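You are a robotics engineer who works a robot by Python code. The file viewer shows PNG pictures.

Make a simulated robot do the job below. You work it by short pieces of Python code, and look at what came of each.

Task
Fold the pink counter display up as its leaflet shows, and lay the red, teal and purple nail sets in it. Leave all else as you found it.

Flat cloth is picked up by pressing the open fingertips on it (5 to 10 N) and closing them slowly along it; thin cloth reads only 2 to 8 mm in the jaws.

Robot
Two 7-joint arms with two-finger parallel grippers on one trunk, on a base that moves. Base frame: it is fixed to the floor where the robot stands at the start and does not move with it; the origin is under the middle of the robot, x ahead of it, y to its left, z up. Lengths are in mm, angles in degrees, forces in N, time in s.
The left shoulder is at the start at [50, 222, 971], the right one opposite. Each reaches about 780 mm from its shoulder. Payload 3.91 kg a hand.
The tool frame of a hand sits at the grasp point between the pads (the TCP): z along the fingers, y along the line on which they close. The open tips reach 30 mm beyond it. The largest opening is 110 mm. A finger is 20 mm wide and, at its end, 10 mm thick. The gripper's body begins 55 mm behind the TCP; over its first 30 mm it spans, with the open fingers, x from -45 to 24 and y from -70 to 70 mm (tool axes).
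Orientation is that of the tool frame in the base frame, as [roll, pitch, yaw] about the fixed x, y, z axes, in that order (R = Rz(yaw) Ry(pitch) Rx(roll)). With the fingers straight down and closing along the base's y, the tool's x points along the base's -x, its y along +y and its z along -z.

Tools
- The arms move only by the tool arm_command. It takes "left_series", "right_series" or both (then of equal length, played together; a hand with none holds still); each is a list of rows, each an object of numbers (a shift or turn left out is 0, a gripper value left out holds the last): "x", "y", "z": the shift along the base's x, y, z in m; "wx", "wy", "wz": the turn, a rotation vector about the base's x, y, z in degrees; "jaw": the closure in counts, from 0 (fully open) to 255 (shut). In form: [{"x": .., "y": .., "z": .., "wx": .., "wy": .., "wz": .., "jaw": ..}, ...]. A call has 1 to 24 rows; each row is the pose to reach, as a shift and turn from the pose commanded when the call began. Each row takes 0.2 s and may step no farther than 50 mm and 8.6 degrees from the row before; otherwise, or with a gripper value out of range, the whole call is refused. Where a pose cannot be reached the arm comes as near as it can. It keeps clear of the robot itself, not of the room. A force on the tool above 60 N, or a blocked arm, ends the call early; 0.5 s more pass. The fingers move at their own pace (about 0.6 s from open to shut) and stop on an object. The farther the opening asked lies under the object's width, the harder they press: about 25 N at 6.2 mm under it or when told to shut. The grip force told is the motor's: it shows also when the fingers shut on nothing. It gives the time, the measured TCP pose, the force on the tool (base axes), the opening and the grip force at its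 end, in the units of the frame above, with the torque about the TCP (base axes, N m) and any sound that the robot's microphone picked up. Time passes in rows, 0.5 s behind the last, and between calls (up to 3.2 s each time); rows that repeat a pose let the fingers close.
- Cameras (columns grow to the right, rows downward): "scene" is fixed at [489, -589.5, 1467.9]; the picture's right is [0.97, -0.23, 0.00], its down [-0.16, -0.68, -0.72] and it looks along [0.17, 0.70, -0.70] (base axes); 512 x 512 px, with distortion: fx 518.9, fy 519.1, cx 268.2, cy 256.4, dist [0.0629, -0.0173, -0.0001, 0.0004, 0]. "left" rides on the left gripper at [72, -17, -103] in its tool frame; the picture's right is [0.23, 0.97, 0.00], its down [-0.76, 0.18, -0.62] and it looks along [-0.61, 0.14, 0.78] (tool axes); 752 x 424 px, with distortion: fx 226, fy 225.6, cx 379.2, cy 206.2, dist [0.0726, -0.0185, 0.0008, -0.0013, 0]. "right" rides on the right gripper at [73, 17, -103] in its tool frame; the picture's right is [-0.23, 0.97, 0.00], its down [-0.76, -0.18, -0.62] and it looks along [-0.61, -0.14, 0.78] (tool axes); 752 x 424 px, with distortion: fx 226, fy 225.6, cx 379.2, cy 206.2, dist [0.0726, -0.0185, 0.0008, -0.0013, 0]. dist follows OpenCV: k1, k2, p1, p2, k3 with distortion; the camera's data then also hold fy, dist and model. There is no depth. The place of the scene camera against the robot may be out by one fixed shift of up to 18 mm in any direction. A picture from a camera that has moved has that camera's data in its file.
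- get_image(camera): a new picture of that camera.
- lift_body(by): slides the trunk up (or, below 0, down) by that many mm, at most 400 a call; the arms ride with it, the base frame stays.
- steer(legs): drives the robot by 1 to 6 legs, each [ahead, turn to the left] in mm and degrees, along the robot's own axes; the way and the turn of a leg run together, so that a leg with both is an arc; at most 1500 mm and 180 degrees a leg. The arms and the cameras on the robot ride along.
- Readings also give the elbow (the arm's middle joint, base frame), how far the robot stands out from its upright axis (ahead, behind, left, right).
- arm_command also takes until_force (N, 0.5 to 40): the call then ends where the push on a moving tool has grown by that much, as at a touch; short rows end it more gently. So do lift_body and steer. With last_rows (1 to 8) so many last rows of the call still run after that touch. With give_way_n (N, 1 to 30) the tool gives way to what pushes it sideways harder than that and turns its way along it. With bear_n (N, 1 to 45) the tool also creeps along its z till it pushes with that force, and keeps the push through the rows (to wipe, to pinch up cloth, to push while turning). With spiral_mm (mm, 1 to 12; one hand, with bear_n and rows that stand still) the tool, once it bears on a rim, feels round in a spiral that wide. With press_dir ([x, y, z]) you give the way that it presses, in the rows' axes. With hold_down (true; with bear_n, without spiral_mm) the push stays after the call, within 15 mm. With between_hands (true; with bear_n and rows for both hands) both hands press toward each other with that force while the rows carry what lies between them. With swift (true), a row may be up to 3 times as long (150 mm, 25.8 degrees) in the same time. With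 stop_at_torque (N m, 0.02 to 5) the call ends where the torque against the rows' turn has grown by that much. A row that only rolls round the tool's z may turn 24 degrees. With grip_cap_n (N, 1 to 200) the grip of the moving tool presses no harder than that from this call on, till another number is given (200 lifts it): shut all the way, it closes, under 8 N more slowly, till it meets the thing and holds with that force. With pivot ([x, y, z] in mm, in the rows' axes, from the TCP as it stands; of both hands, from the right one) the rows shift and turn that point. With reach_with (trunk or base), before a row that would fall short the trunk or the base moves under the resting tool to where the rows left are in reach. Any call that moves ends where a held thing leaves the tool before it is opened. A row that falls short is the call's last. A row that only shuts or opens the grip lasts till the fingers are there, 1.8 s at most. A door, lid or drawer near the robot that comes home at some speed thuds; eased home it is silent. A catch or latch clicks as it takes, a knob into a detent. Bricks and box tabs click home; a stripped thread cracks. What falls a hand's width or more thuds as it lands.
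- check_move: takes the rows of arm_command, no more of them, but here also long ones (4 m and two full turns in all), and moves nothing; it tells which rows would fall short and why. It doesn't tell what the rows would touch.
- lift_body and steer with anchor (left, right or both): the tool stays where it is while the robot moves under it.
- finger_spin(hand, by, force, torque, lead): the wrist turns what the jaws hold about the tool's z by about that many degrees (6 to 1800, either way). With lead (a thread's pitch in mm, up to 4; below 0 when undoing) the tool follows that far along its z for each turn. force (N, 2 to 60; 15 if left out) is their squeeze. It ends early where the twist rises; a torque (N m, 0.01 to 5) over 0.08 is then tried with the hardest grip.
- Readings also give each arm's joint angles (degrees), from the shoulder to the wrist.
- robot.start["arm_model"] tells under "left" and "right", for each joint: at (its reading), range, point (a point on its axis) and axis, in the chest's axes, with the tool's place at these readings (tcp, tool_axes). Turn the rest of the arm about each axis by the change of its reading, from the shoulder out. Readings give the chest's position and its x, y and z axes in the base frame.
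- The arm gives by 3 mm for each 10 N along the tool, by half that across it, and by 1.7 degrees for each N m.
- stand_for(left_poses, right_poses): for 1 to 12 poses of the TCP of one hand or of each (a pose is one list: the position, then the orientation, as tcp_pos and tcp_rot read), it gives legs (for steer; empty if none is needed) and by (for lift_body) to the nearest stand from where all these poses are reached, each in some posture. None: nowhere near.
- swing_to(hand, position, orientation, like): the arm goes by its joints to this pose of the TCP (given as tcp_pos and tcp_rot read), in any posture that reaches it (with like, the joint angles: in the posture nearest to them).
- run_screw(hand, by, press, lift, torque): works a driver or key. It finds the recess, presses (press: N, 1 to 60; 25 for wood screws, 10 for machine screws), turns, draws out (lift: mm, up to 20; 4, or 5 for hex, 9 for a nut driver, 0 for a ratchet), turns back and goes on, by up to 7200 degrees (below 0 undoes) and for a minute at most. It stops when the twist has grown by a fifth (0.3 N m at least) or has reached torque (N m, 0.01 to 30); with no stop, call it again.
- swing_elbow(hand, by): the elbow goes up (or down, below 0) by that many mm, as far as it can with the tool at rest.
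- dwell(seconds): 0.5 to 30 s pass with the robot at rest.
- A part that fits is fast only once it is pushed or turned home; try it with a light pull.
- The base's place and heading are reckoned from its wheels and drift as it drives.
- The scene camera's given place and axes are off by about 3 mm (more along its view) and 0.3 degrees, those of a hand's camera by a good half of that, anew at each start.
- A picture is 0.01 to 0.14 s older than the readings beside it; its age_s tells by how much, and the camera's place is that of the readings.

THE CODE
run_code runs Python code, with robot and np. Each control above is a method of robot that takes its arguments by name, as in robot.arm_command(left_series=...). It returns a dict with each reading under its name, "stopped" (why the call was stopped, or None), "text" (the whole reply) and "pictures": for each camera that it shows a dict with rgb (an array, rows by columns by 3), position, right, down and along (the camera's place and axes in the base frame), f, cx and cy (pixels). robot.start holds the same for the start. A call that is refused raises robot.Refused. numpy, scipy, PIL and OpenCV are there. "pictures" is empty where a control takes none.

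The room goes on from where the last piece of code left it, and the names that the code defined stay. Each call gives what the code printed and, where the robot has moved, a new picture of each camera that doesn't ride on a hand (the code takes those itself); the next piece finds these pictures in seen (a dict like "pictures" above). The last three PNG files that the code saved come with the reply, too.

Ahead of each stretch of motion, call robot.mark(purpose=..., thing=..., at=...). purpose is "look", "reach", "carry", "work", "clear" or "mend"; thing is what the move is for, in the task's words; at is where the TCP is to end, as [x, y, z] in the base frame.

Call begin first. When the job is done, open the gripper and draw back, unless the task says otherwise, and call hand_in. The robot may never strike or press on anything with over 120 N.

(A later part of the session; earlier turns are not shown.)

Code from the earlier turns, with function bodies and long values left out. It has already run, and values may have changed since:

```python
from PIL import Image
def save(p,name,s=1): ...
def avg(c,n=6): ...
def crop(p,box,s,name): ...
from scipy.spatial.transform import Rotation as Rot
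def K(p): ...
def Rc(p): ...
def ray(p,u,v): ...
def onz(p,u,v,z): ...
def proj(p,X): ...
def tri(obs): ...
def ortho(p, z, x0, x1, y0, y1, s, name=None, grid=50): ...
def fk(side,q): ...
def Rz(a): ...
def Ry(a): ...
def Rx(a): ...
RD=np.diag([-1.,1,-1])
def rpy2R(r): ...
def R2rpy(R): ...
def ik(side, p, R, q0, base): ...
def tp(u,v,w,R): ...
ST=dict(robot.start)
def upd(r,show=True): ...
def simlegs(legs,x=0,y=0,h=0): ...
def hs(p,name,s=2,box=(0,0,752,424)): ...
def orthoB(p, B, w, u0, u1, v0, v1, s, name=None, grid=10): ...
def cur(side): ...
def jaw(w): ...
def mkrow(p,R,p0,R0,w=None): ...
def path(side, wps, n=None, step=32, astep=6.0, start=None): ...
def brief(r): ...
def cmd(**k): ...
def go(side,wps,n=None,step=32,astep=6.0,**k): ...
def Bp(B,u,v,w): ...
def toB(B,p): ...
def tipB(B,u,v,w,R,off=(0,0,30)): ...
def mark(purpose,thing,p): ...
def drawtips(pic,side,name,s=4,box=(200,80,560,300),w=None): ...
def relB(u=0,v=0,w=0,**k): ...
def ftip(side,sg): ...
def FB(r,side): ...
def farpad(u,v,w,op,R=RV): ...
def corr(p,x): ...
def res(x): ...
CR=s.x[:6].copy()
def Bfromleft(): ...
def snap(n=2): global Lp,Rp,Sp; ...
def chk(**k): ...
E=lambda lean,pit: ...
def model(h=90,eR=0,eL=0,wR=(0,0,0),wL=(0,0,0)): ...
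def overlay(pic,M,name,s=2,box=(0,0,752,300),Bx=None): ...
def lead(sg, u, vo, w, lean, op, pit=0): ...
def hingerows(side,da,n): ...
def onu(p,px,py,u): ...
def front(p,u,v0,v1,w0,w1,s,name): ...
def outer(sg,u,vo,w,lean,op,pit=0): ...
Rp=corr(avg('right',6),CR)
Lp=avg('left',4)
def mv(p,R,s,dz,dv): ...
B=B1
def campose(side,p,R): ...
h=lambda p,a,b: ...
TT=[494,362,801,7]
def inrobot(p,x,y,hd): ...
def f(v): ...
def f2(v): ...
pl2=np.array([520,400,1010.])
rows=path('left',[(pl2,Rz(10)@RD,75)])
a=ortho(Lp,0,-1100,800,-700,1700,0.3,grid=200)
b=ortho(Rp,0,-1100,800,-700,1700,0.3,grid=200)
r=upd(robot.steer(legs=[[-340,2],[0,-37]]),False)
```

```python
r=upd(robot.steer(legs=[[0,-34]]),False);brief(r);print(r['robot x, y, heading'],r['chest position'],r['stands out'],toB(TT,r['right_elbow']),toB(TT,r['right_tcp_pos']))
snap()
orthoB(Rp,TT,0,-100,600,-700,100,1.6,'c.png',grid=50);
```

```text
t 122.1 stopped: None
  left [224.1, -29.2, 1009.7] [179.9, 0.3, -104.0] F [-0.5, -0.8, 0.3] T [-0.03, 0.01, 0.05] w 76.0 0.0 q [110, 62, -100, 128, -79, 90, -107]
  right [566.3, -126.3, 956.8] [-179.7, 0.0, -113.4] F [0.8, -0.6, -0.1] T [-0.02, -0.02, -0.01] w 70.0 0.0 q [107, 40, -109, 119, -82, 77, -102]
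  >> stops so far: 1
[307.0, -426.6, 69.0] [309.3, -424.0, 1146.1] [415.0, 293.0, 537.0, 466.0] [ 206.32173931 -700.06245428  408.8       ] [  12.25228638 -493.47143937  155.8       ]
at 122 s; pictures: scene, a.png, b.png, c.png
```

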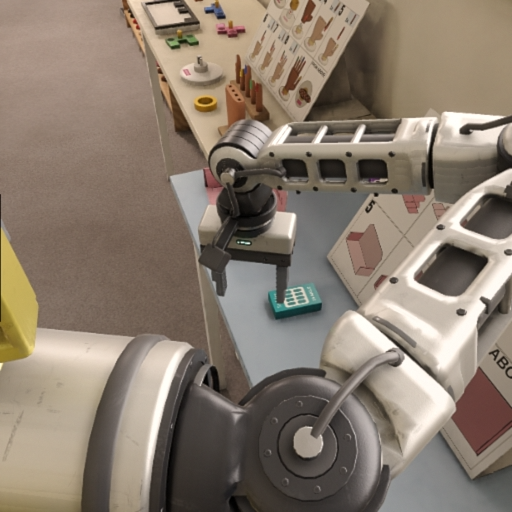

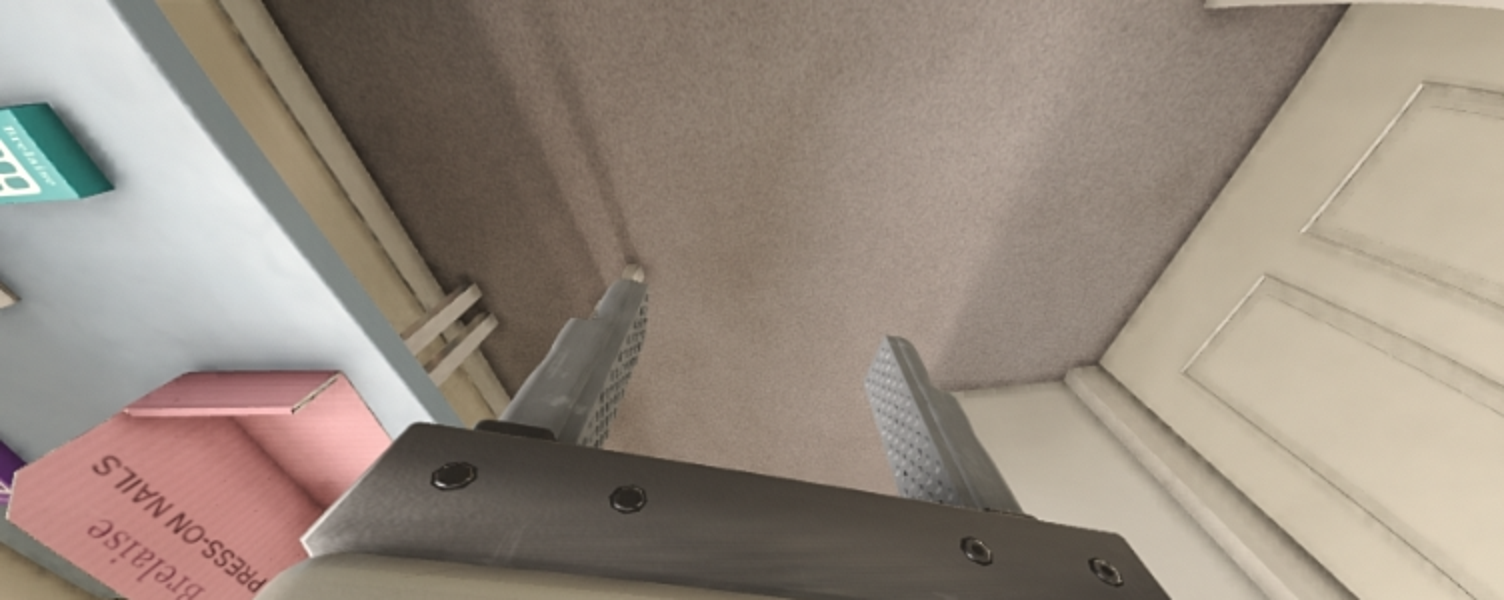

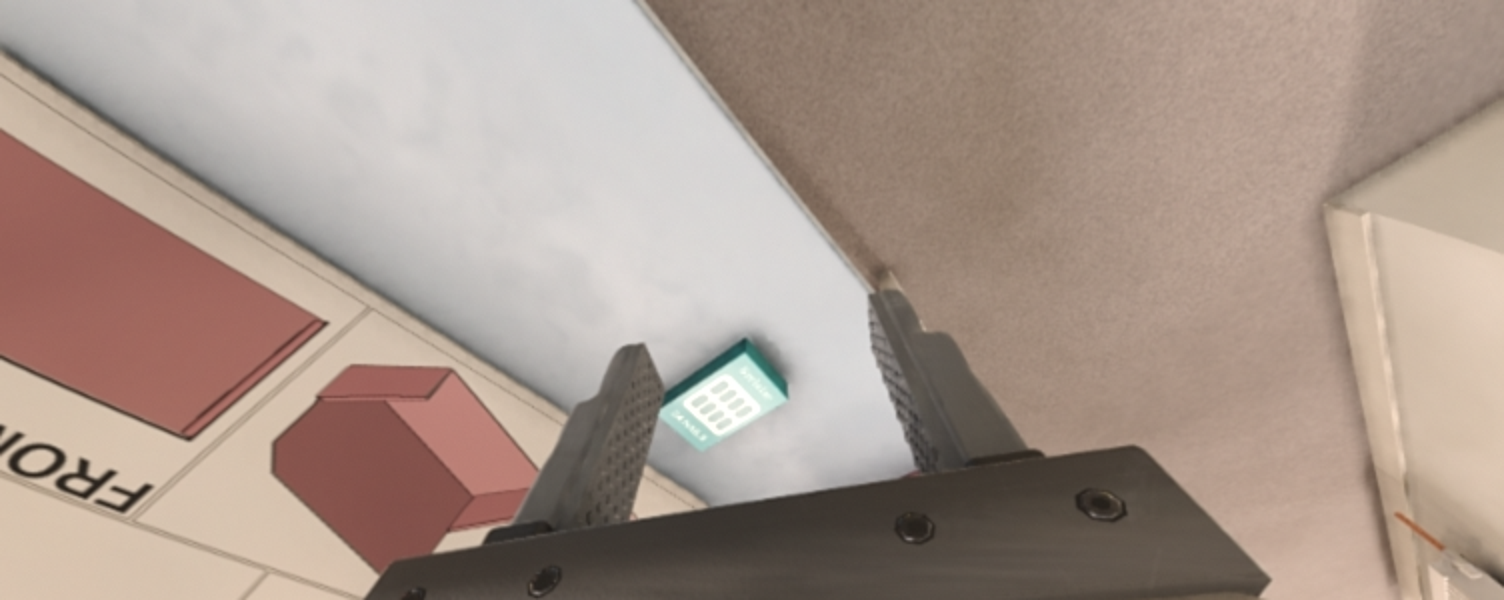

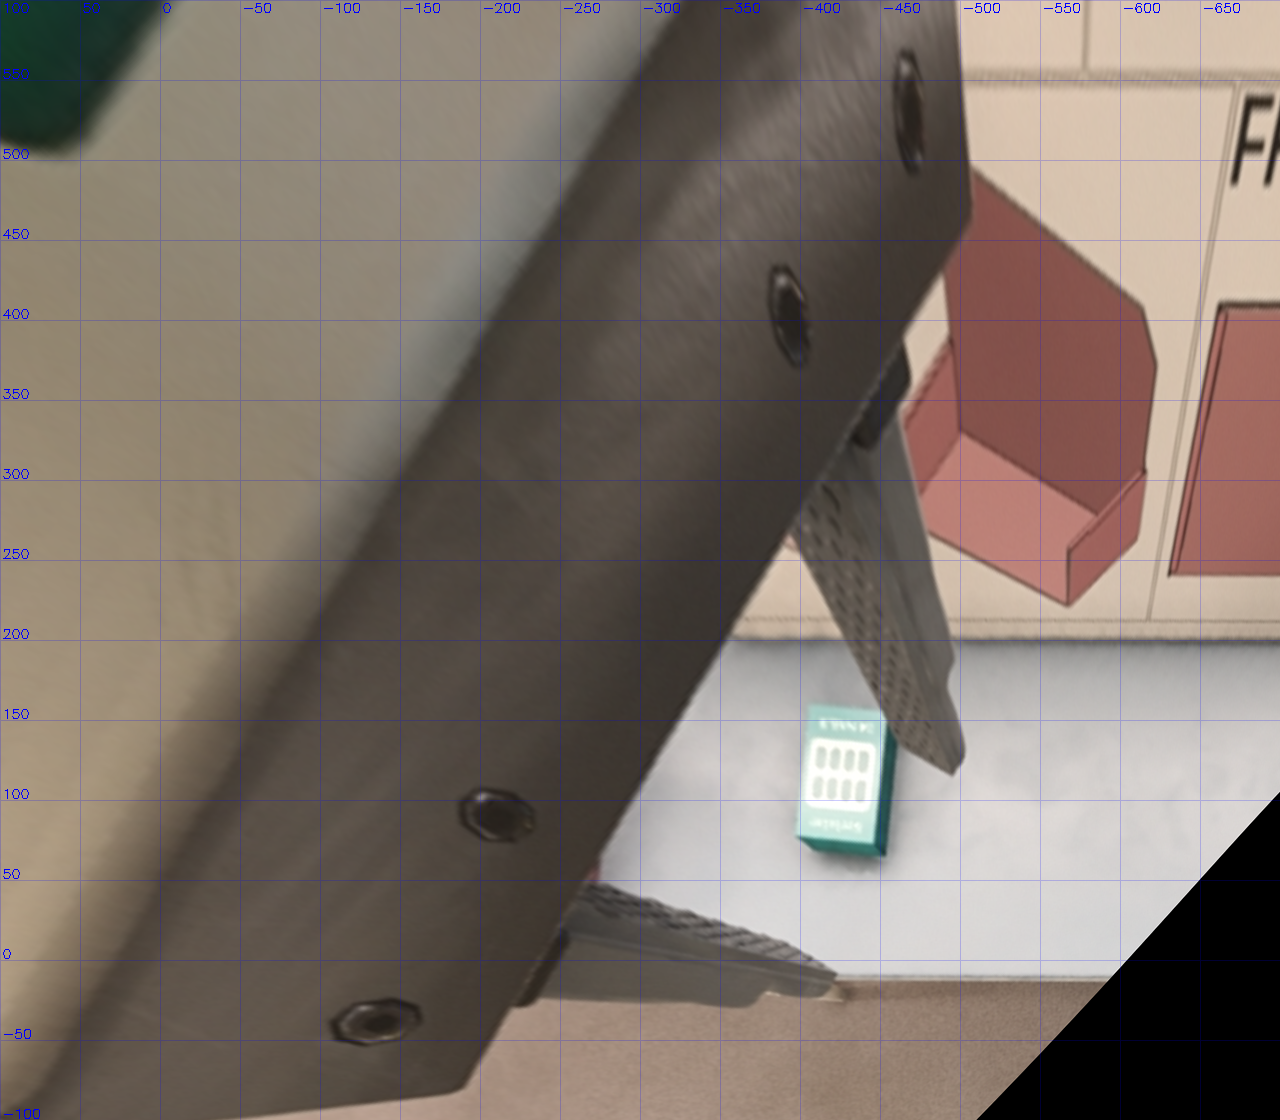

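```python
TT0=list(TT); TT=[*Bp(TT0,-9,-5,0)[:2],801,7]
base=(*ST['chest position'],np.degrees(np.arctan2(ST['chest axes'][0][1],ST['chest axes'][0][0])));print(base)
def dboard(X):
    X=np.atleast_2d(X); o=np.array([209,0,0.]); e=np.array([155,0,263.]); L=np.linalg.norm(e); e=e/L
    s=np.clip((X-o)@e,0,L); Q=o+s[:,None]*e; Q[:,1]=np.clip(X[:,1],-768,-349); return np.linalg.norm(X-Q,axis=1)
handpts=np.array([(x,y,z) for x in(-10,10) for y in(-48,48) for z in(30,-10)]+[(x,y,z) for x in(-30,30) for y in(-60,0,60) for z in(-55,-105)]+[(-45,0,-55),(-45,0,-95)]+[(x,y,z) for x in(58,105) for y in(-8,42) for z in(-85,-135)]+[(x,y,z) for x,y in[(45,0),(-45,0),(0,45),(0,-45)] for z in(-140,-190,-225)],float)
def handT(p,R): return np.array([toB(TT,p+R@t) for t in handpts])
def rowpose(side,rw):
    p0,R0=cur(side); return p0+1000*np.array([rw.get(k,0) for k in'xyz']),Rot.from_rotvec([rw.get(k,0) for k in('wx','wy','wz')],degrees=True).as_matrix()@R0
def sim(side,rows):
    q=np.array(ST[side+'_joint angles'])
    for rw in rows:
        p,R=rowpose(side,rw); q,e,m,el=ik(side,p,R,q,base); el=toB(TT,Rz(base[3])@el+base[:3]); wr=toB(TT,p-190*R[:,2]); H=handT(p,R)
        print(toB(TT,p).round(),q.round().astype(int),round(e),'elb',el.round(),'forearm',round(dboard(np.linspace(el,wr,15)).min()),'hand',round(dboard(H).min()),'amax',round(H[:,0].max()))
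RG=Rx(33)@Rz(-90)@RD
wA=[(*tipB(TT,110,-680,130,Rz(10)@RD),74),(*tipB(TT,240,-835,130,Rx(18)@Rz(-45)@RD),74),(*tipB(TT,380,-850,125,Rx(30)@Rz(-80)@RD),74)]
wB=[(*tipB(TT,455,-815,105,RG),74),(*tipB(TT,470,-745,10,RG),74)]
rows=path('right',wA+wB,n=24,astep=7.5);print(robot.check_move(right_series=rows)['text']);sim('right',rows)
```

```text
(309.3, -424.0, 1146.1, np.float64(68.91888614119739))
right hand would fall short: row 6, 7, 8, 9, 10, 11, 12 (row 6: joint 4 at its end (1 is at the shoulder); short by 22.0 mm and 5.0 degrees; another posture of the arm reaches the last pose; with reach_with the robot looks for a place from which the rows are in reach)
[  27. -503.  156.] [ 102   44 -103  122  -85   82  -98] 0 elb [ 225. -708.  388.] forearm 186 hand 182 amax 93
[  38. -532.  157.] [ 102   51 -103  128  -86   83  -91] 0 elb [ 236. -738.  383.] forearm 176 hand 175 amax 103
[  53. -568.  158.] [ 102   59 -103  134  -87   84  -84] 0 elb [ 244. -781.  377.] forearm 166 hand 167 amax 114
[  68. -601.  159.] [ 102   68 -102  139  -88   86  -79] 0 elb [ 247. -827.  367.] forearm 168 hand 158 amax 125
[  84. -634.  160.] [ 99  78 -98 143 -88  89 -76] 0 elb [ 241. -875.  355.] forearm 186 hand 150 amax 135
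[ 100. -664.  160.] [ 102   87 -101  144  -88   90  -76] 5 elb [ 228. -920.  349.] forearm 208 hand 141 amax 145
[ 118. -693.  160.] [ 102   96 -100  144  -88   92  -76] 9 elb [ 207. -964.  339.] forearm 224 hand 132 amax 162
[ 134. -723.  160.] [ 98 107 -95 144 -87  92 -79] 11 elb [  173. -1010.   334.] forearm 233 hand 121 amax 180
[ 151. -754.  160.] [ 89 119 -88 144 -87  86 -83] 8 elb [  126. -1053.   348.] forearm 226 hand 102 amax 197
[ 169. -784.  160.] [ 79 131 -83 144 -85  75 -87] 0 elb [   76. -1080.   383.] forearm 214 hand 82 amax 217
[ 188. -810.  159.] [ 82 138 -87 139 -83  74 -91] 0 elb [   43. -1095.   373.] forearm 209 hand 62 amax 242
[ 209. -830.  159.] [ 83 141 -89 134 -79  72 -93] 0 elb [   27. -1100.   373.] forearm 206 hand 45 amax 268
[ 233. -843.  159.] [ 81 141 -89 127 -75  69 -92] 0 elb [   28. -1099.   381.] forearm 201 hand 39 amax 296
[ 260. -848.  158.] [ 78 138 -89 120 -70  66 -90] 0 elb [   42. -1093.   389.] forearm 192 hand 34 amax 326
[ 292. -853.  157.] [ 74 134 -89 112 -63  64 -89] 0 elb [   61. -1084.   399.] forearm 187 hand 53 amax 360
[ 325. -858.  155.] [ 70 130 -89 102 -55  61 -89] 0 elb [   83. -1072.   407.] forearm 188 hand 48 amax 393
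[ 359. -862.  153.] [ 65 125 -89  92 -46  60 -90] 0 elb [  107. -1057.   412.] forearm 194 hand 42 amax 425
[ 392. -865.  150.] [ 59 120 -88  82 -38  61 -92] 0 elb [  132. -1039.   413.] forearm 202 hand 53 amax 456
[ 432. -851.  142.] [ 51 112 -84  70 -30  63 -92] 0 elb [  167. -1008.   404.] forearm 200 hand 69 amax 493
[ 455. -831.  130.] [ 43 105 -78  62 -27  63 -91] 0 elb [ 190. -984.  391.] forearm 186 hand 86 amax 515
[ 461. -811.  110.] [ 38 101 -74  60 -26  61 -91] 0 elb [ 200. -970.  380.] forearm 166 hand 91 amax 521
[ 466. -789.   80.] [ 34  96 -70  57 -26  58 -91] 0 elb [ 211. -955.  361.] forearm 146 hand 92 amax 526
[ 469. -771.   51.] [ 31  91 -67  54 -28  57 -91] 0 elb [ 219. -942.  338.] forearm 131 hand 99 amax 529
[ 470. -761.   35.] [ 29  88 -64  52 -30  56 -91] 0 elb [ 221. -934.  324.] forearm 124 hand 105 amax 530
at 122 s; pictures: scene
```

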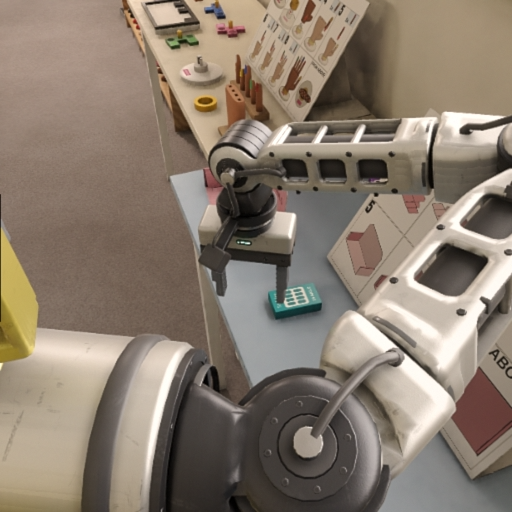

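```python
wA=[(*tipB(TT,175,-640,185,Rz(12)@RD),74),(*tipB(TT,275,-820,205,Rx(14)@Rz(-45)@RD),74),(*tipB(TT,390,-850,180,Rx(28)@Rz(-80)@RD),74),(*tipB(TT,440,-825,135,RG),74)]
wB=[(*tipB(TT,465,-785,70,RG),74),(*tipB(TT,470,-745,10,RG),74)]
rows=path('right',wA+wB,n=24,astep=7.5);print(robot.check_move(right_series=rows)['text']);sim('right',rows)
```

```text
every row is in reach
[  34. -498.  161.] [ 103   44 -103  120  -84   82 -100] 0 elb [ 225. -709.  390.] forearm 188 hand 178 amax 100
[  58. -519.  172.] [ 105   51 -103  123  -83   84  -98] 0 elb [ 236. -743.  392.] forearm 182 hand 165 amax 123
[  87. -544.  184.] [ 108   59 -104  125  -82   86  -95] 0 elb [ 243. -786.  391.] forearm 177 hand 149 amax 150
[ 115. -570.  195.] [ 110   67 -104  127  -81   89  -93] 0 elb [ 244. -827.  387.] forearm 182 hand 135 amax 173
[ 140. -597.  204.] [ 112   75 -104  128  -81   93  -91] 0 elb [ 241. -866.  377.] forearm 190 hand 123 amax 192
[ 162. -624.  212.] [ 112   82 -101  128  -81   97  -89] 0 elb [ 234. -900.  364.] forearm 195 hand 112 amax 209
[ 182. -651.  217.] [101  89 -87 129 -81 100 -86] 0 elb [ 223. -932.  351.] forearm 199 hand 103 amax 227
[ 199. -683.  221.] [ 25 114 -23 129 -70  78 -91] 0 elb [ 176. -971.  457.] forearm 221 hand 97 amax 245
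[ 213. -717.  225.] [ 42 119 -40 130 -69  77 -91] 0 elb [  148. -1007.   455.] forearm 214 hand 83 amax 258
[ 225. -751.  229.] [ 58 123 -54 129 -70  80 -90] 0 elb [  122. -1040.   434.] forearm 207 hand 68 amax 273
[ 239. -783.  232.] [ 70 127 -64 127 -71  83 -89] 0 elb [   98. -1064.   410.] forearm 205 hand 54 amax 293
[ 254. -809.  233.] [ 77 130 -69 123 -71  85 -87] 0 elb [   81. -1076.   392.] forearm 207 hand 37 amax 313
[ 273. -826.  234.] [ 79 131 -71 118 -70  85 -85] 0 elb [   76. -1080.   386.] forearm 208 hand 30 amax 336
[ 296. -837.  233.] [ 78 130 -73 111 -68  84 -83] 0 elb [   80. -1078.   387.] forearm 206 hand 26 amax 363
[ 323. -848.  228.] [ 76 129 -75 104 -65  81 -81] 0 elb [   87. -1074.   390.] forearm 207 hand 46 amax 392
[ 352. -856.  220.] [ 73 126 -77  95 -60  78 -81] 0 elb [   99. -1066.   395.] forearm 210 hand 77 amax 420
[ 380. -863.  211.] [ 69 123 -78  87 -53  74 -81] 0 elb [  114. -1056.   402.] forearm 216 hand 83 amax 446
[ 408. -861.  195.] [ 62 119 -80  78 -44  70 -83] 0 elb [  135. -1038.   407.] forearm 216 hand 78 amax 471
[ 436. -845.  167.] [ 54 112 -80  69 -34  67 -86] 0 elb [  164. -1011.   404.] forearm 204 hand 79 amax 496
[ 452. -828.  138.] [ 46 106 -78  64 -29  64 -89] 0 elb [ 186. -988.  393.] forearm 185 hand 82 amax 512
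[ 463. -808.  106.] [ 39 100 -74  59 -27  61 -91] 0 elb [ 203. -968.  375.] forearm 164 hand 94 amax 523
[ 467. -787.   74.] [ 34  95 -71  56 -26  58 -91] 0 elb [ 213. -953.  356.] forearm 144 hand 95 amax 527
[ 469. -770.   48.] [ 31  91 -67  54 -28  57 -91] 0 elb [ 219. -940.  336.] forearm 130 hand 101 amax 529
[ 470. -761.   35.] [ 29  88 -64  52 -30  56 -91] 0 elb [ 221. -934.  324.] forearm 124 hand 105 amax 530
at 122 s; pictures: scene
```

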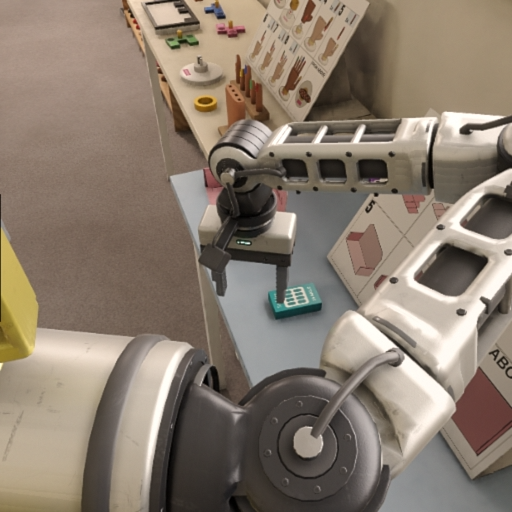

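```python
wA=[(*tipB(TT,172,-645,187,Rz(12)@RD),74),(*tipB(TT,262,-835,210,Rx(14)@Rz(-45)@RD),74),(*tipB(TT,382,-865,185,Rx(28)@Rz(-78)@RD),74),(*tipB(TT,435,-825,130,RG),74)]
rows=path('right',wA,n=24,astep=7);chk(right_series=rows)
print(min(dboard(handT(*rowpose('right',q))).min() for q in rows), max(np.degrees((Rot.from_matrix(rowpose('right',a)[1]@rowpose('right',b)[1].T)).magnitude()) for a,b in zip(rows,rows[1:])))
mark('reach','red nail set',tipB(TT,470,-745,10,RG)[0])
r=cmd(right_series=rows);print(toB(TT,r['right_elbow']))
snap(4)
orthoB(Rp,TT,0,330,600,-880,-620,4,'c.png');
```

```text
45.304986649118085 7.571609375211423
t 127.2 stopped: None
  left [224.5, -29.2, 1009.7] [179.9, 0.3, -104.0] F [-0.2, 0.0, -0.1] T [0.01, 0.01, 0.0] w 76.0 0.0 q [110, 62, -100, 128, -78, 90, -107]
  right [1020.9, -425.2, 955.9] [179.9, -32.9, 97.2] F [0.2, 1.2, 0.9] T [0.01, 0.01, -0.02] w 72.9 0.0 q [107, 112, -103, 69, -66, 80, -73]
  >> right joints allow a turn about the tool's z of: [250.0, -100.0]
  >> stops so far: 1
[  157.64659856 -1025.29512701   311.8       ]
at 127 s; pictures: scene, a.png, b.png, c.png
```

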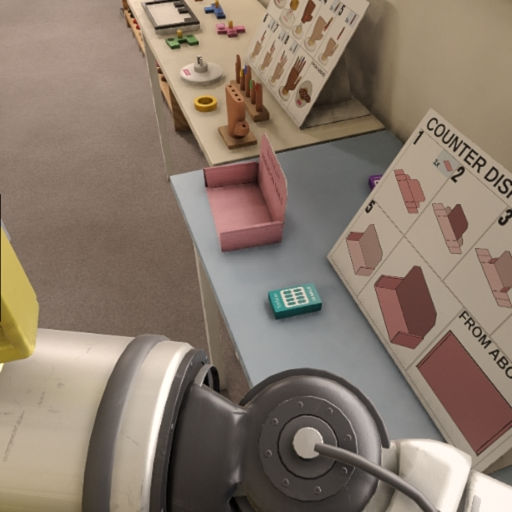

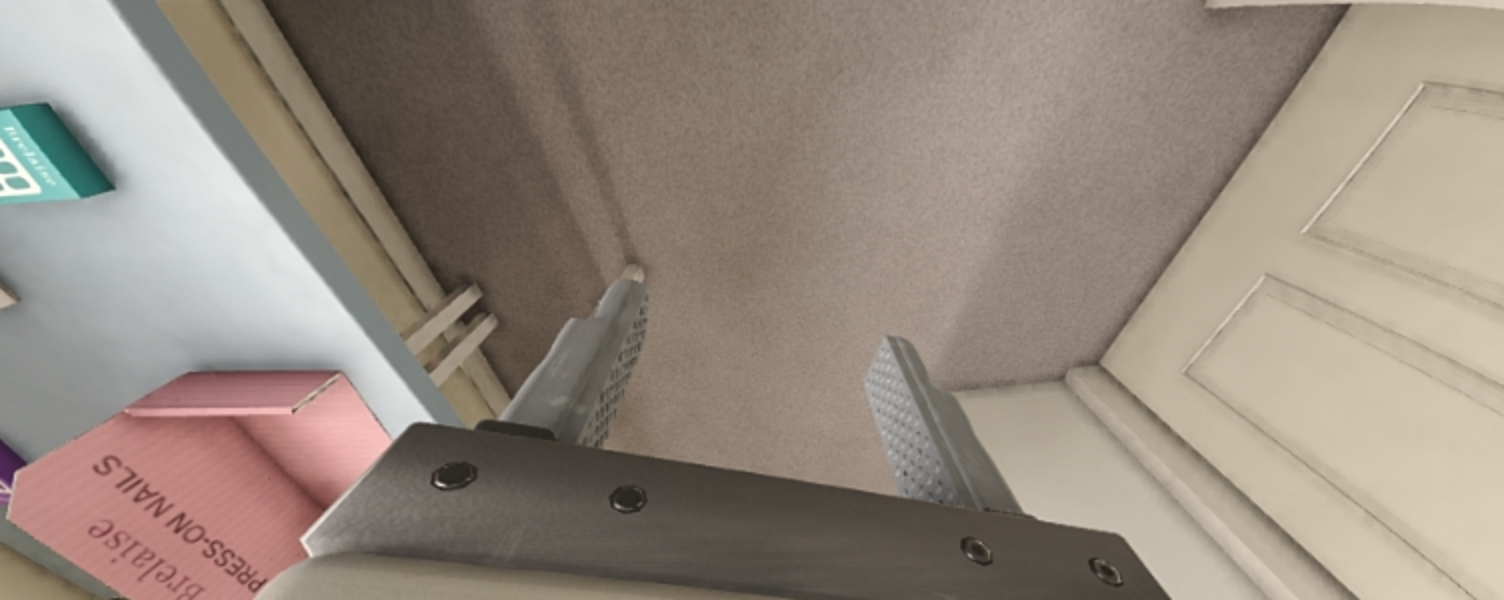

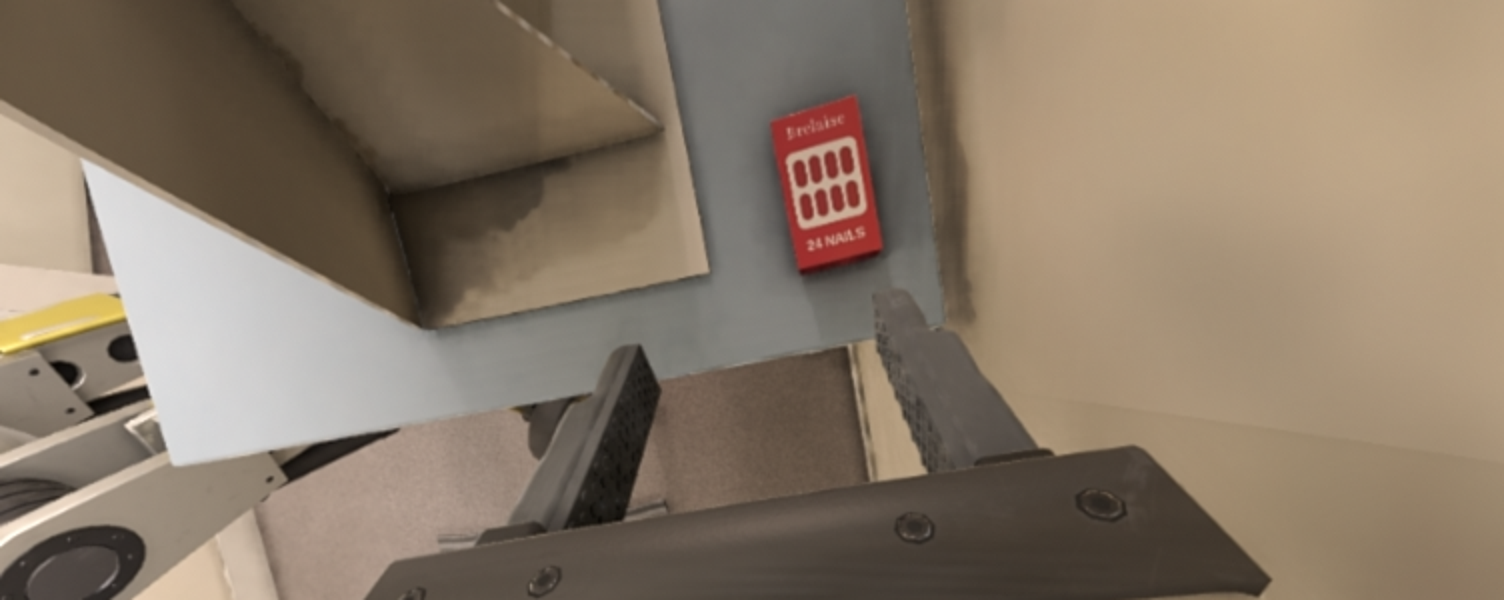

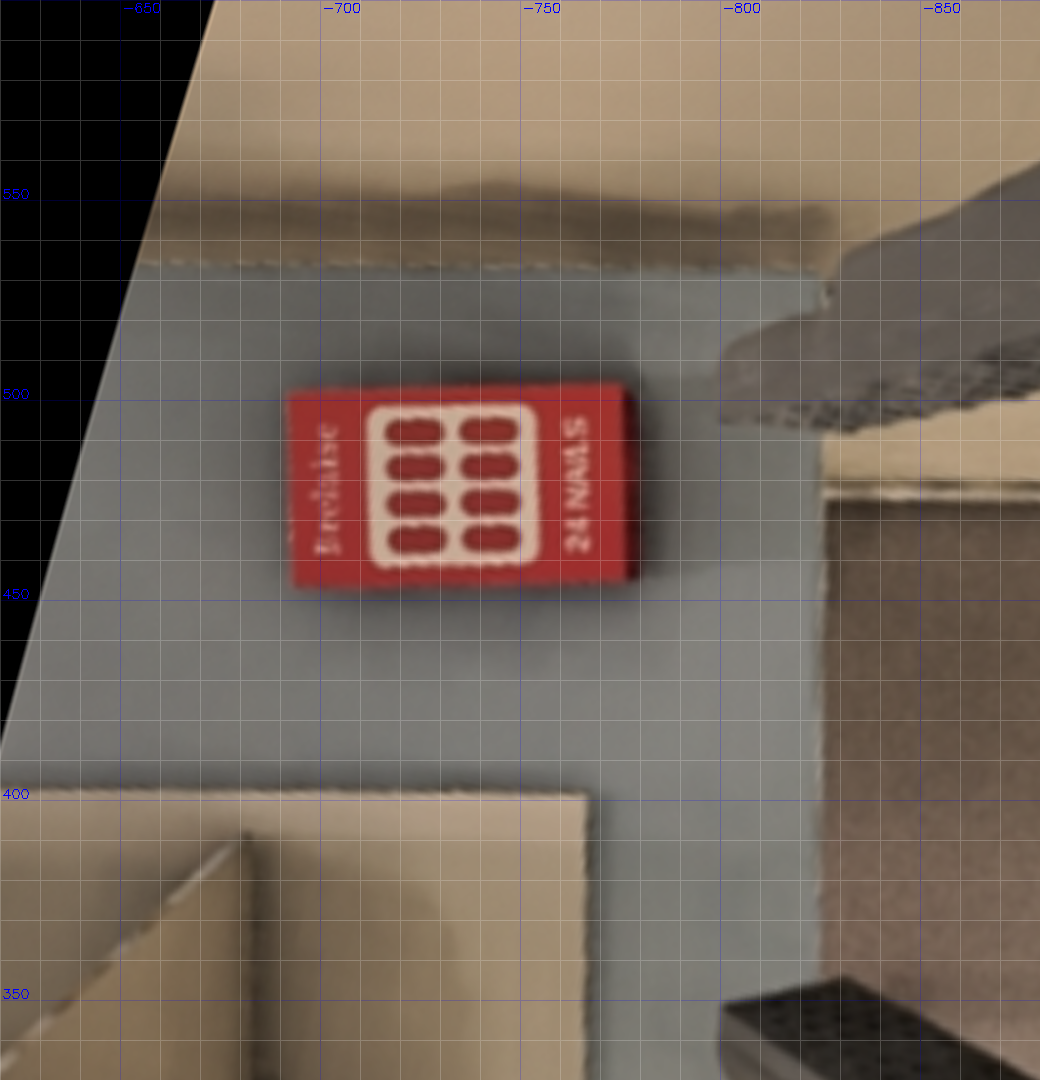

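```python
RG2=Ry(-2)@Rz(1.2)@RG
wB=[(*tipB(TT,472,-778,65,RG2),66),(*tipB(TT,477.5,-752,29,RG2),66)]
rows=path('right',wB,n=6);chk(right_series=rows+[mkrow(*tipB(TT,477.5,-740,10,RG2),*cur('right'))])
r=cmd(right_series=rows);print(toB(TT,r['right_elbow']))
Rp=corr(avg('right',2),CR); orthoB(Rp,TT,19,400,560,-830,-660,5,'c.png'); hs(Rp,'b.png',2,(0,0,752,300))
p,R=cur('right');print(toB(TT,p+30*R[:,2]))
```

```text
t 128.8 stopped: None
  left [224.4, -29.2, 1009.8] [179.9, 0.3, -104.0] F [-0.1, -0.1, 0.4] T [0.0, 0.0, -0.03] w 76.0 0.0 q [110, 62, -100, 128, -78, 90, -107]
  right [1050.7, -349.6, 855.6] [177.7, -33.2, 99.3] F [-0.1, -0.3, -0.1] T [0.0, 0.01, 0.01] w 66.0 0.2 q [106, 91, -138, 53, -32, 57, -91]
  >> right joints allow a turn about the tool's z of: [260.0, -80.0]
  >> stops so far: 1
[ 217.04242302 -943.62489964  331.9       ]
[ 475.37249199 -752.69174797   29.51729364]
at 129 s; pictures: scene, c.png, b.png
```

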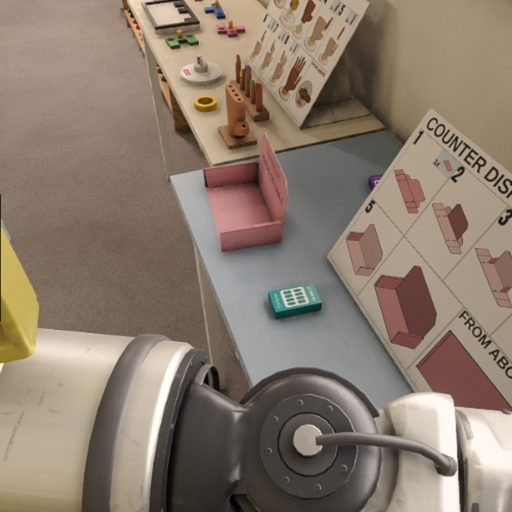

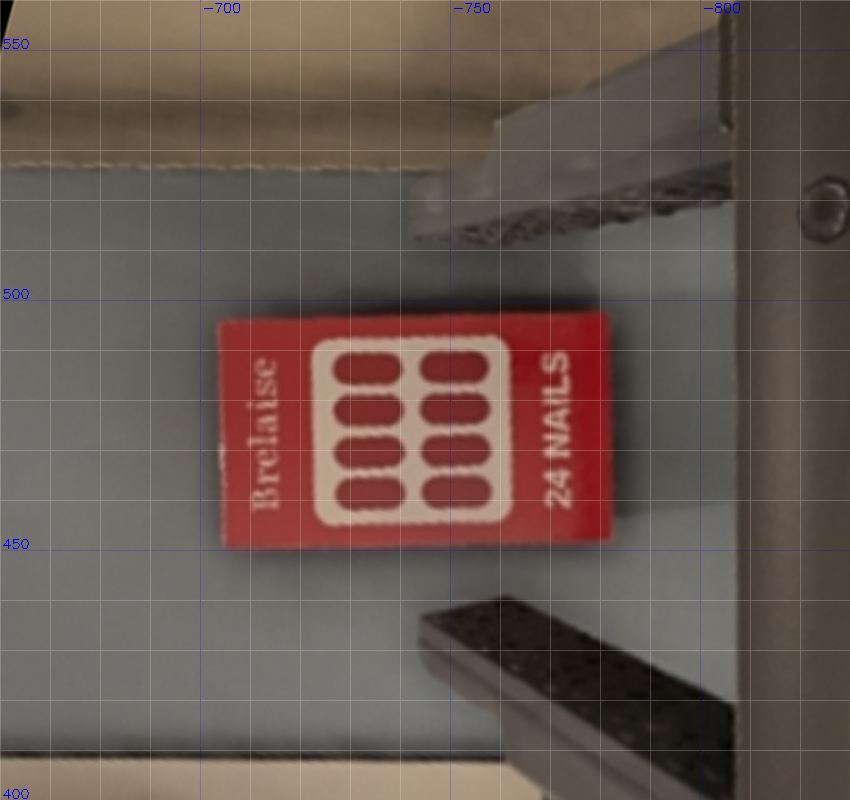

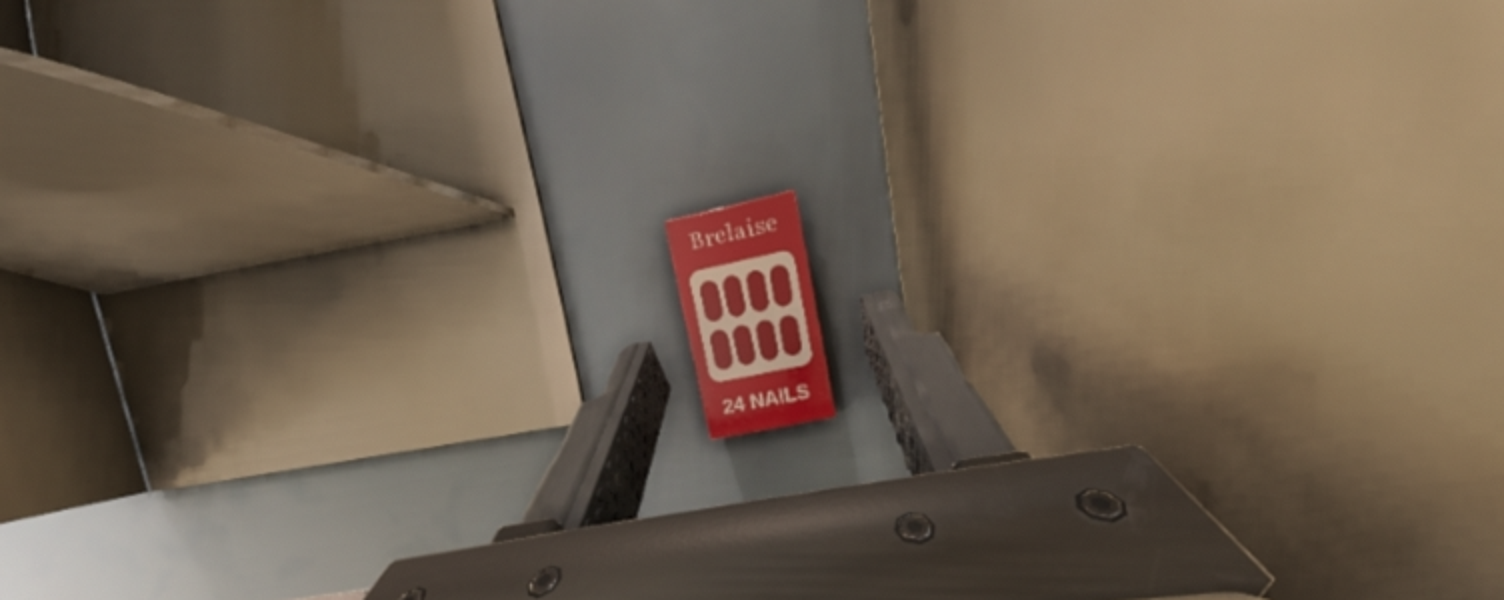

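```python
pg,Rg=tipB(TT,474.5,-741,10,RG2)
rows=path('right',[(pg,Rg)],n=3); rows+=[rows[-1],dict(rows[-1],jaw=255)]
r=cmd(right_series=rows,grip_cap_n=15)
p,R=cur('right'); print(toB(TT,p+30*R[:,2]))
assert 40<r['right_grip_width']<50
wC=[tipB(TT,468,-775,65,RG2),tipB(TT,435,-825,135,RG)]
rows=path('right',wC,n=7);chk(right_series=rows)
mark('carry','red nail set',[600,257,838])
r=cmd(right_series=rows); snap()
```

```text
t 131.0 stopped: None
  left [224.4, -29.2, 1009.8] [179.9, 0.3, -104.0] F [-0.3, -0.3, -0.7] T [-0.02, 0.0, 0.01] w 76.0 0.2 q [110, 62, -100, 128, -78, 90, -107]
  right [1049.0, -337.7, 835.5] [177.9, -32.7, 99.2] F [0.2, -0.4, 0.3] T [0.02, 0.02, 0.01] w 45.0 13.3 q [100, 86, -142, 51, -21, 54, -96]
  >> left_mean force: [0.0, 0.0, 0.22]
  >> right_mean force: [-0.02, -0.05, 0.02]
  >> right joints allow a turn about the tool's z of: [270.0, -70.0]
  >> stops so far: 1
[ 475.06789413 -740.89544104    9.27163146]
t 133.6 stopped: None
  left [224.4, -29.2, 1009.8] [179.9, 0.3, -104.0] F [0.2, -0.6, 0.4] T [0.0, -0.02, 0.0] w 76.0 0.0 q [110, 62, -100, 128, -79, 90, -107]
  right [1020.5, -425.4, 961.0] [179.5, -33.0, 97.6] F [0.4, -0.8, -0.2] T [0.05, 0.01, -0.01] w 44.7 13.6 q [100, 112, -99, 70, -62, 78, -74]
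  >> right joints allow a turn about the tool's z of: [260.0, -100.0]
  >> stops so far: 1
at 134 s; pictures: scene, a.png, b.png
```

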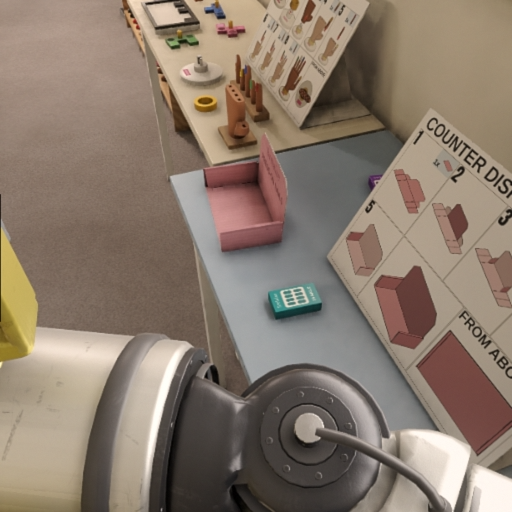

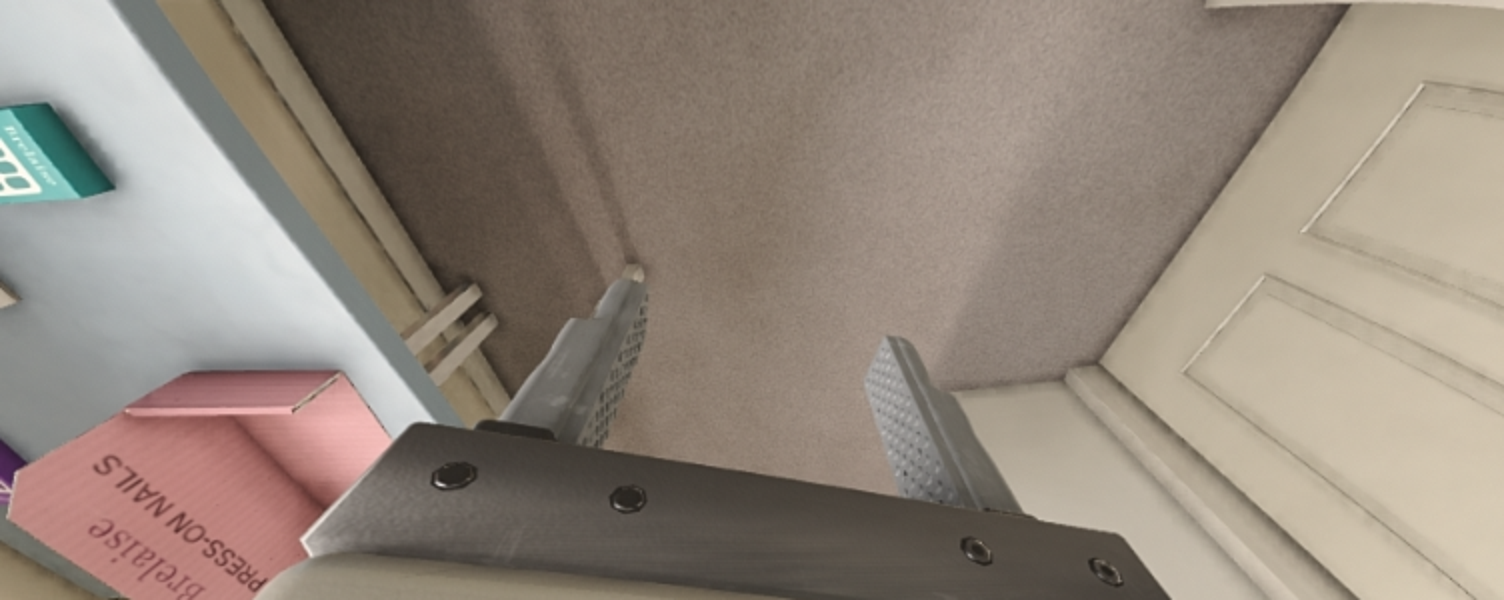

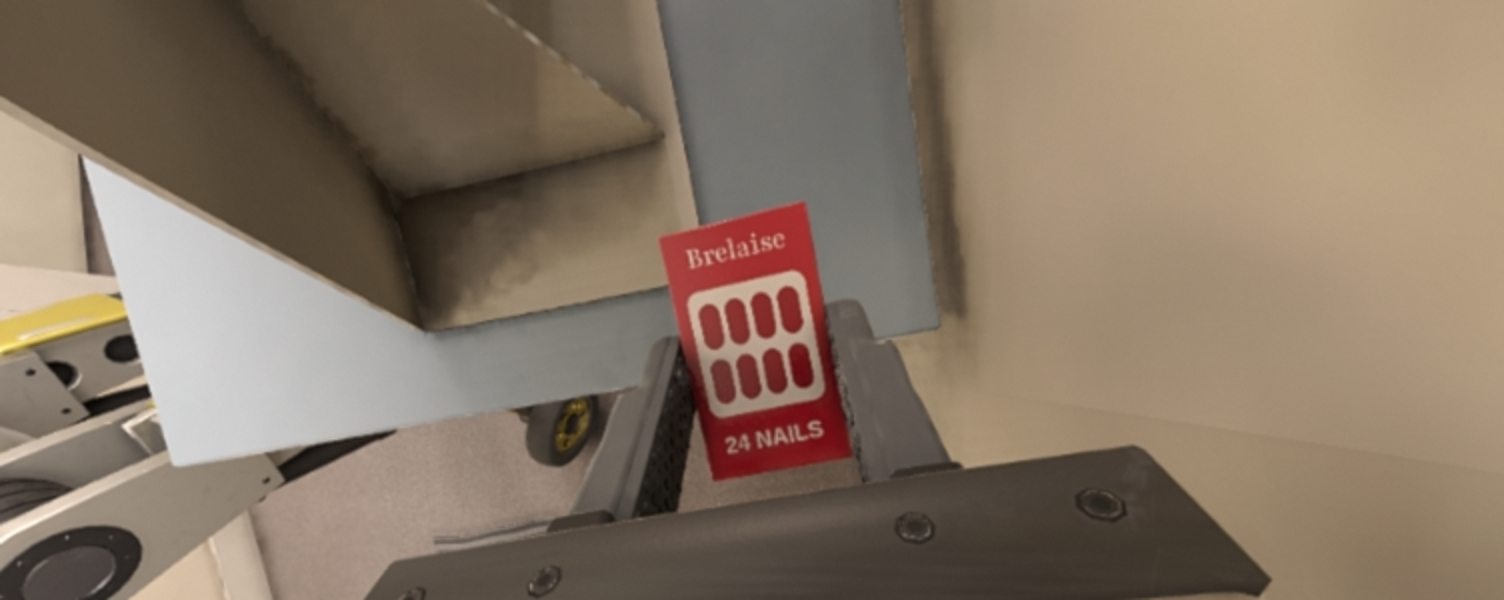

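```python
RP=Ry(-33)@Rz(180)@RD
for st in[(321,8,25),(310,60,20),(330,-20,35)]:
    bs=(st[0],st[1],1146,st[2]);print(st)
    for nm,(p,R),q7 in[('red',tipB(B,-5,53,12,RP),100),('redhover',tipB(B,-40,40,80,RP),100),('teal',(np.array([660,-52,836.]),Rz(180)@RD),50),('tealplace',tipB(B,-5,-6,8,RD),-60),('purple',tipB([914,200,801,-6],0,0,9,E(0,20)),-110),('pplace',tipB(B,-5,-65,11,Rz(-90)@E(0,20)),20)]:
        q,e,m,el=ik('right',p,R,np.array([90,20,-110,100,-110,70,q7]),bs);print('   ',nm,q.round(),round(e,1),round(m),toB(TT0,Rz(bs[3])@el+bs[:3]).round())
wD=[tipB(TT,382,-870,190,Rx(28)@Rz(-90)@RD),tipB(TT,255,-845,215,Rx(16)@Rz(-92)@RD),tipB(TT,172,-645,195,Rx(8)@Rz(-98)@RD),tipB(TT,20,-440,170,Rz(-20)@Rx(22)@Rz(-90)@RD)]
rows=path('right',wD,n=20);print(robot.check_move(right_series=rows)['text']);sim('right',rows)
```

```text
(321, 8, 25)
    red [  76.  -17. -108.   86. -127.   98.  133.] 0.0 6 [ 127. -345.  272.]
    redhover [  90.  -20. -105.   95. -112.  101.  141.] 0.0 3 [ 125. -329.  340.]
    teal [  70.   60.  -98.  135. -115.   80.  103.] 0.0 9 [ 126. -713.  286.]
    tealplace [  81.    6. -103.   97. -101.   78.  -61.] 0.0 29 [ 184. -445.  293.]
    purple [  80.    3. -100.   47. -111.   72.  -98.] 0.0 26 [ 179. -434.  288.]
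    pplace [  87.    1. -111.   92.  -85.   87.   26.] 0.0 24 [ 179. -419.  320.]
(310, 60, 20)
    red [  79.  -13. -111.   96. -127.   97.  135.] 0.0 10 [ 132. -338.  283.]
    redhover [  93.  -16. -107.  106. -112.   99.  144.] 0.0 7 [ 130. -321.  353.]
    teal [  69.   65.  -96.  133. -114.   78.   91.] 0.0 11 [  67. -708.  292.]
    tealplace [  81.   10. -104.  104. -102.   77.  -64.] 0.0 33 [ 171. -448.  295.]
    purple [  80.    6. -100.   51. -112.   70. -101.] 0.0 29 [ 167. -426.  289.]
    pplace [  88.    4. -112.   99.  -87.   87.   24.] 0.0 27 [ 170. -420.  326.]
(330, -20, 35)
    red [  80.  -13. -110.   86. -121.   97.  139.] 0.0 10 [ 147. -326.  287.]
    redhover [  93.  -16. -107.   94. -107.   99.  146.] 0.0 7 [ 139. -311.  355.]
    teal [  65.   66.  -96.  141. -119.   80.  112.] 0.0 3 [ 172. -708.  284.]
    tealplace [  81.   12. -103.  100. -101.   77.  -54.] 0.0 35 [ 216. -432.  296.]
    purple [  81.   16. -101.   60. -112.   74.  -88.] 0.0 39 [ 223. -453.  296.]
    pplace [  87.    7. -111.   95.  -84.   86.   33.] 0.0 29 [ 209. -407.  322.]
every row is in reach
[ 428. -852.  172.] [ 69 114 -85  71 -45  71 -80] 0 elb [  153. -1028.   383.] forearm 208 hand 78 amax 488
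[ 411. -872.  194.] [ 60 119 -80  76 -41  71 -81] 0 elb [  135. -1037.   412.] forearm 227 hand 90 amax 471
[ 386. -884.  214.] [ 65 125 -79  82 -47  74 -76] 0 elb [  110. -1055.   413.] forearm 239 hand 94 amax 446
[ 355. -880.  226.] [ 74 129 -77  92 -57  79 -65] 0 elb [   88. -1072.   395.] forearm 236 hand 92 amax 415
[ 314. -871.  236.] [ 82 133 -76 104 -65  85 -54] 0 elb [   67. -1085.   376.] forearm 234 hand 87 amax 375
[ 275. -860.  242.] [ 86 135 -74 114 -69  89 -45] 0 elb [   53. -1092.   363.] forearm 237 hand 76 amax 336
[ 247. -849.  244.] [ 88 137 -72 122 -70  92 -38] 0 elb [   47. -1095.   358.] forearm 240 hand 74 amax 309
[ 229. -826.  242.] [ 86 135 -71 127 -70  91 -30] 0 elb [   55. -1091.   365.] forearm 235 hand 66 amax 291
[ 216. -791.  239.] [ 80 130 -67 131 -70  87 -21] 0 elb [   78. -1079.   385.] forearm 228 hand 61 amax 278
[ 205. -750.  235.] [ 68 124 -59 133 -70  81 -10] 0 elb [  111. -1055.   412.] forearm 225 hand 67 amax 267
[ 194. -706.  231.] [ 51 118 -45 134 -70  77   0] 0 elb [  145. -1019.   436.] forearm 230 hand 74 amax 257
[ 180. -667.  227.] [ 31 114 -25 133 -70  73  10] 0 elb [ 173. -980.  451.] forearm 238 hand 83 amax 244
[ 163. -633.  223.] [ 10 113  -5 133 -71  71  19] 0 elb [ 192. -943.  460.] forearm 250 hand 96 amax 227
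[ 143. -602.  219.] [ -9 114  14 133 -73  69  28] 0 elb [ 207. -906.  465.] forearm 257 hand 111 amax 207
[ 122. -571.  215.] [-24 118  28 132 -75  66  38] 0 elb [ 213. -867.  474.] forearm 262 hand 127 amax 185
[  99. -541.  211.] [-34 124  38 131 -78  62  47] 0 elb [ 213. -827.  484.] forearm 269 hand 145 amax 162
[  75. -512.  207.] [-42 131  45 130 -82  60  58] 0 elb [ 210. -787.  489.] forearm 274 hand 164 amax 137
[  49. -483.  203.] [-48 137  52 129 -88  60  69] 0 elb [ 204. -747.  487.] forearm 275 hand 184 amax 111
[  27. -461.  200.] [-54 142  58 127 -93  62  77] 0 elb [ 196. -715.  480.] forearm 274 hand 201 amax 89
[  16. -451.  198.] [-56 144  60 126 -96  63  82] 0 elb [ 192. -699.  476.] forearm 274 hand 209 amax 78
at 134 s; pictures: scene
```

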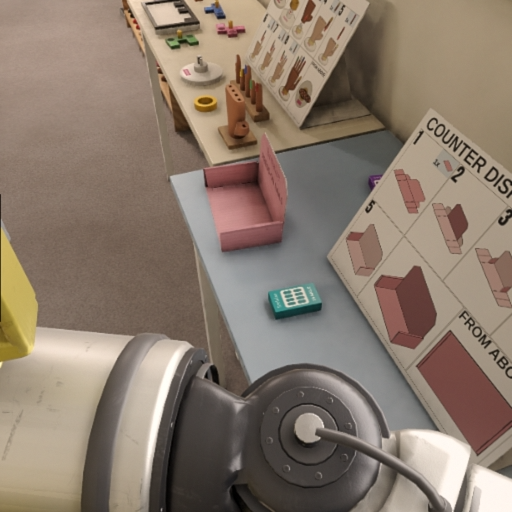

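```python
rows=path('right',wD[:3],n=15);chk(right_series=rows)
r=cmd(right_series=rows);print(toB(TT,r['right_elbow']))
```

```text
t 137.1 stopped: None
  left [224.5, -29.2, 1009.9] [179.9, 0.3, -104.0] F [-0.3, -0.5, -0.6] T [0.01, -0.03, 0.0] w 76.0 0.1 q [110, 62, -100, 128, -79, 90, -107]
  right [735.7, -267.1, 1026.5] [-178.8, -7.9, 88.5] F [-0.1, -0.1, -0.1] T [0.02, -0.03, 0.0] w 44.7 13.3 q [73, 94, -57, 133, -80, 93, 20]
  >> right joints allow a turn about the tool's z of: [150.0, -190.0]
  >> stops so far: 1
[ 210.29688156 -955.89427903  359.7       ]
at 137 s; pictures: scene
```

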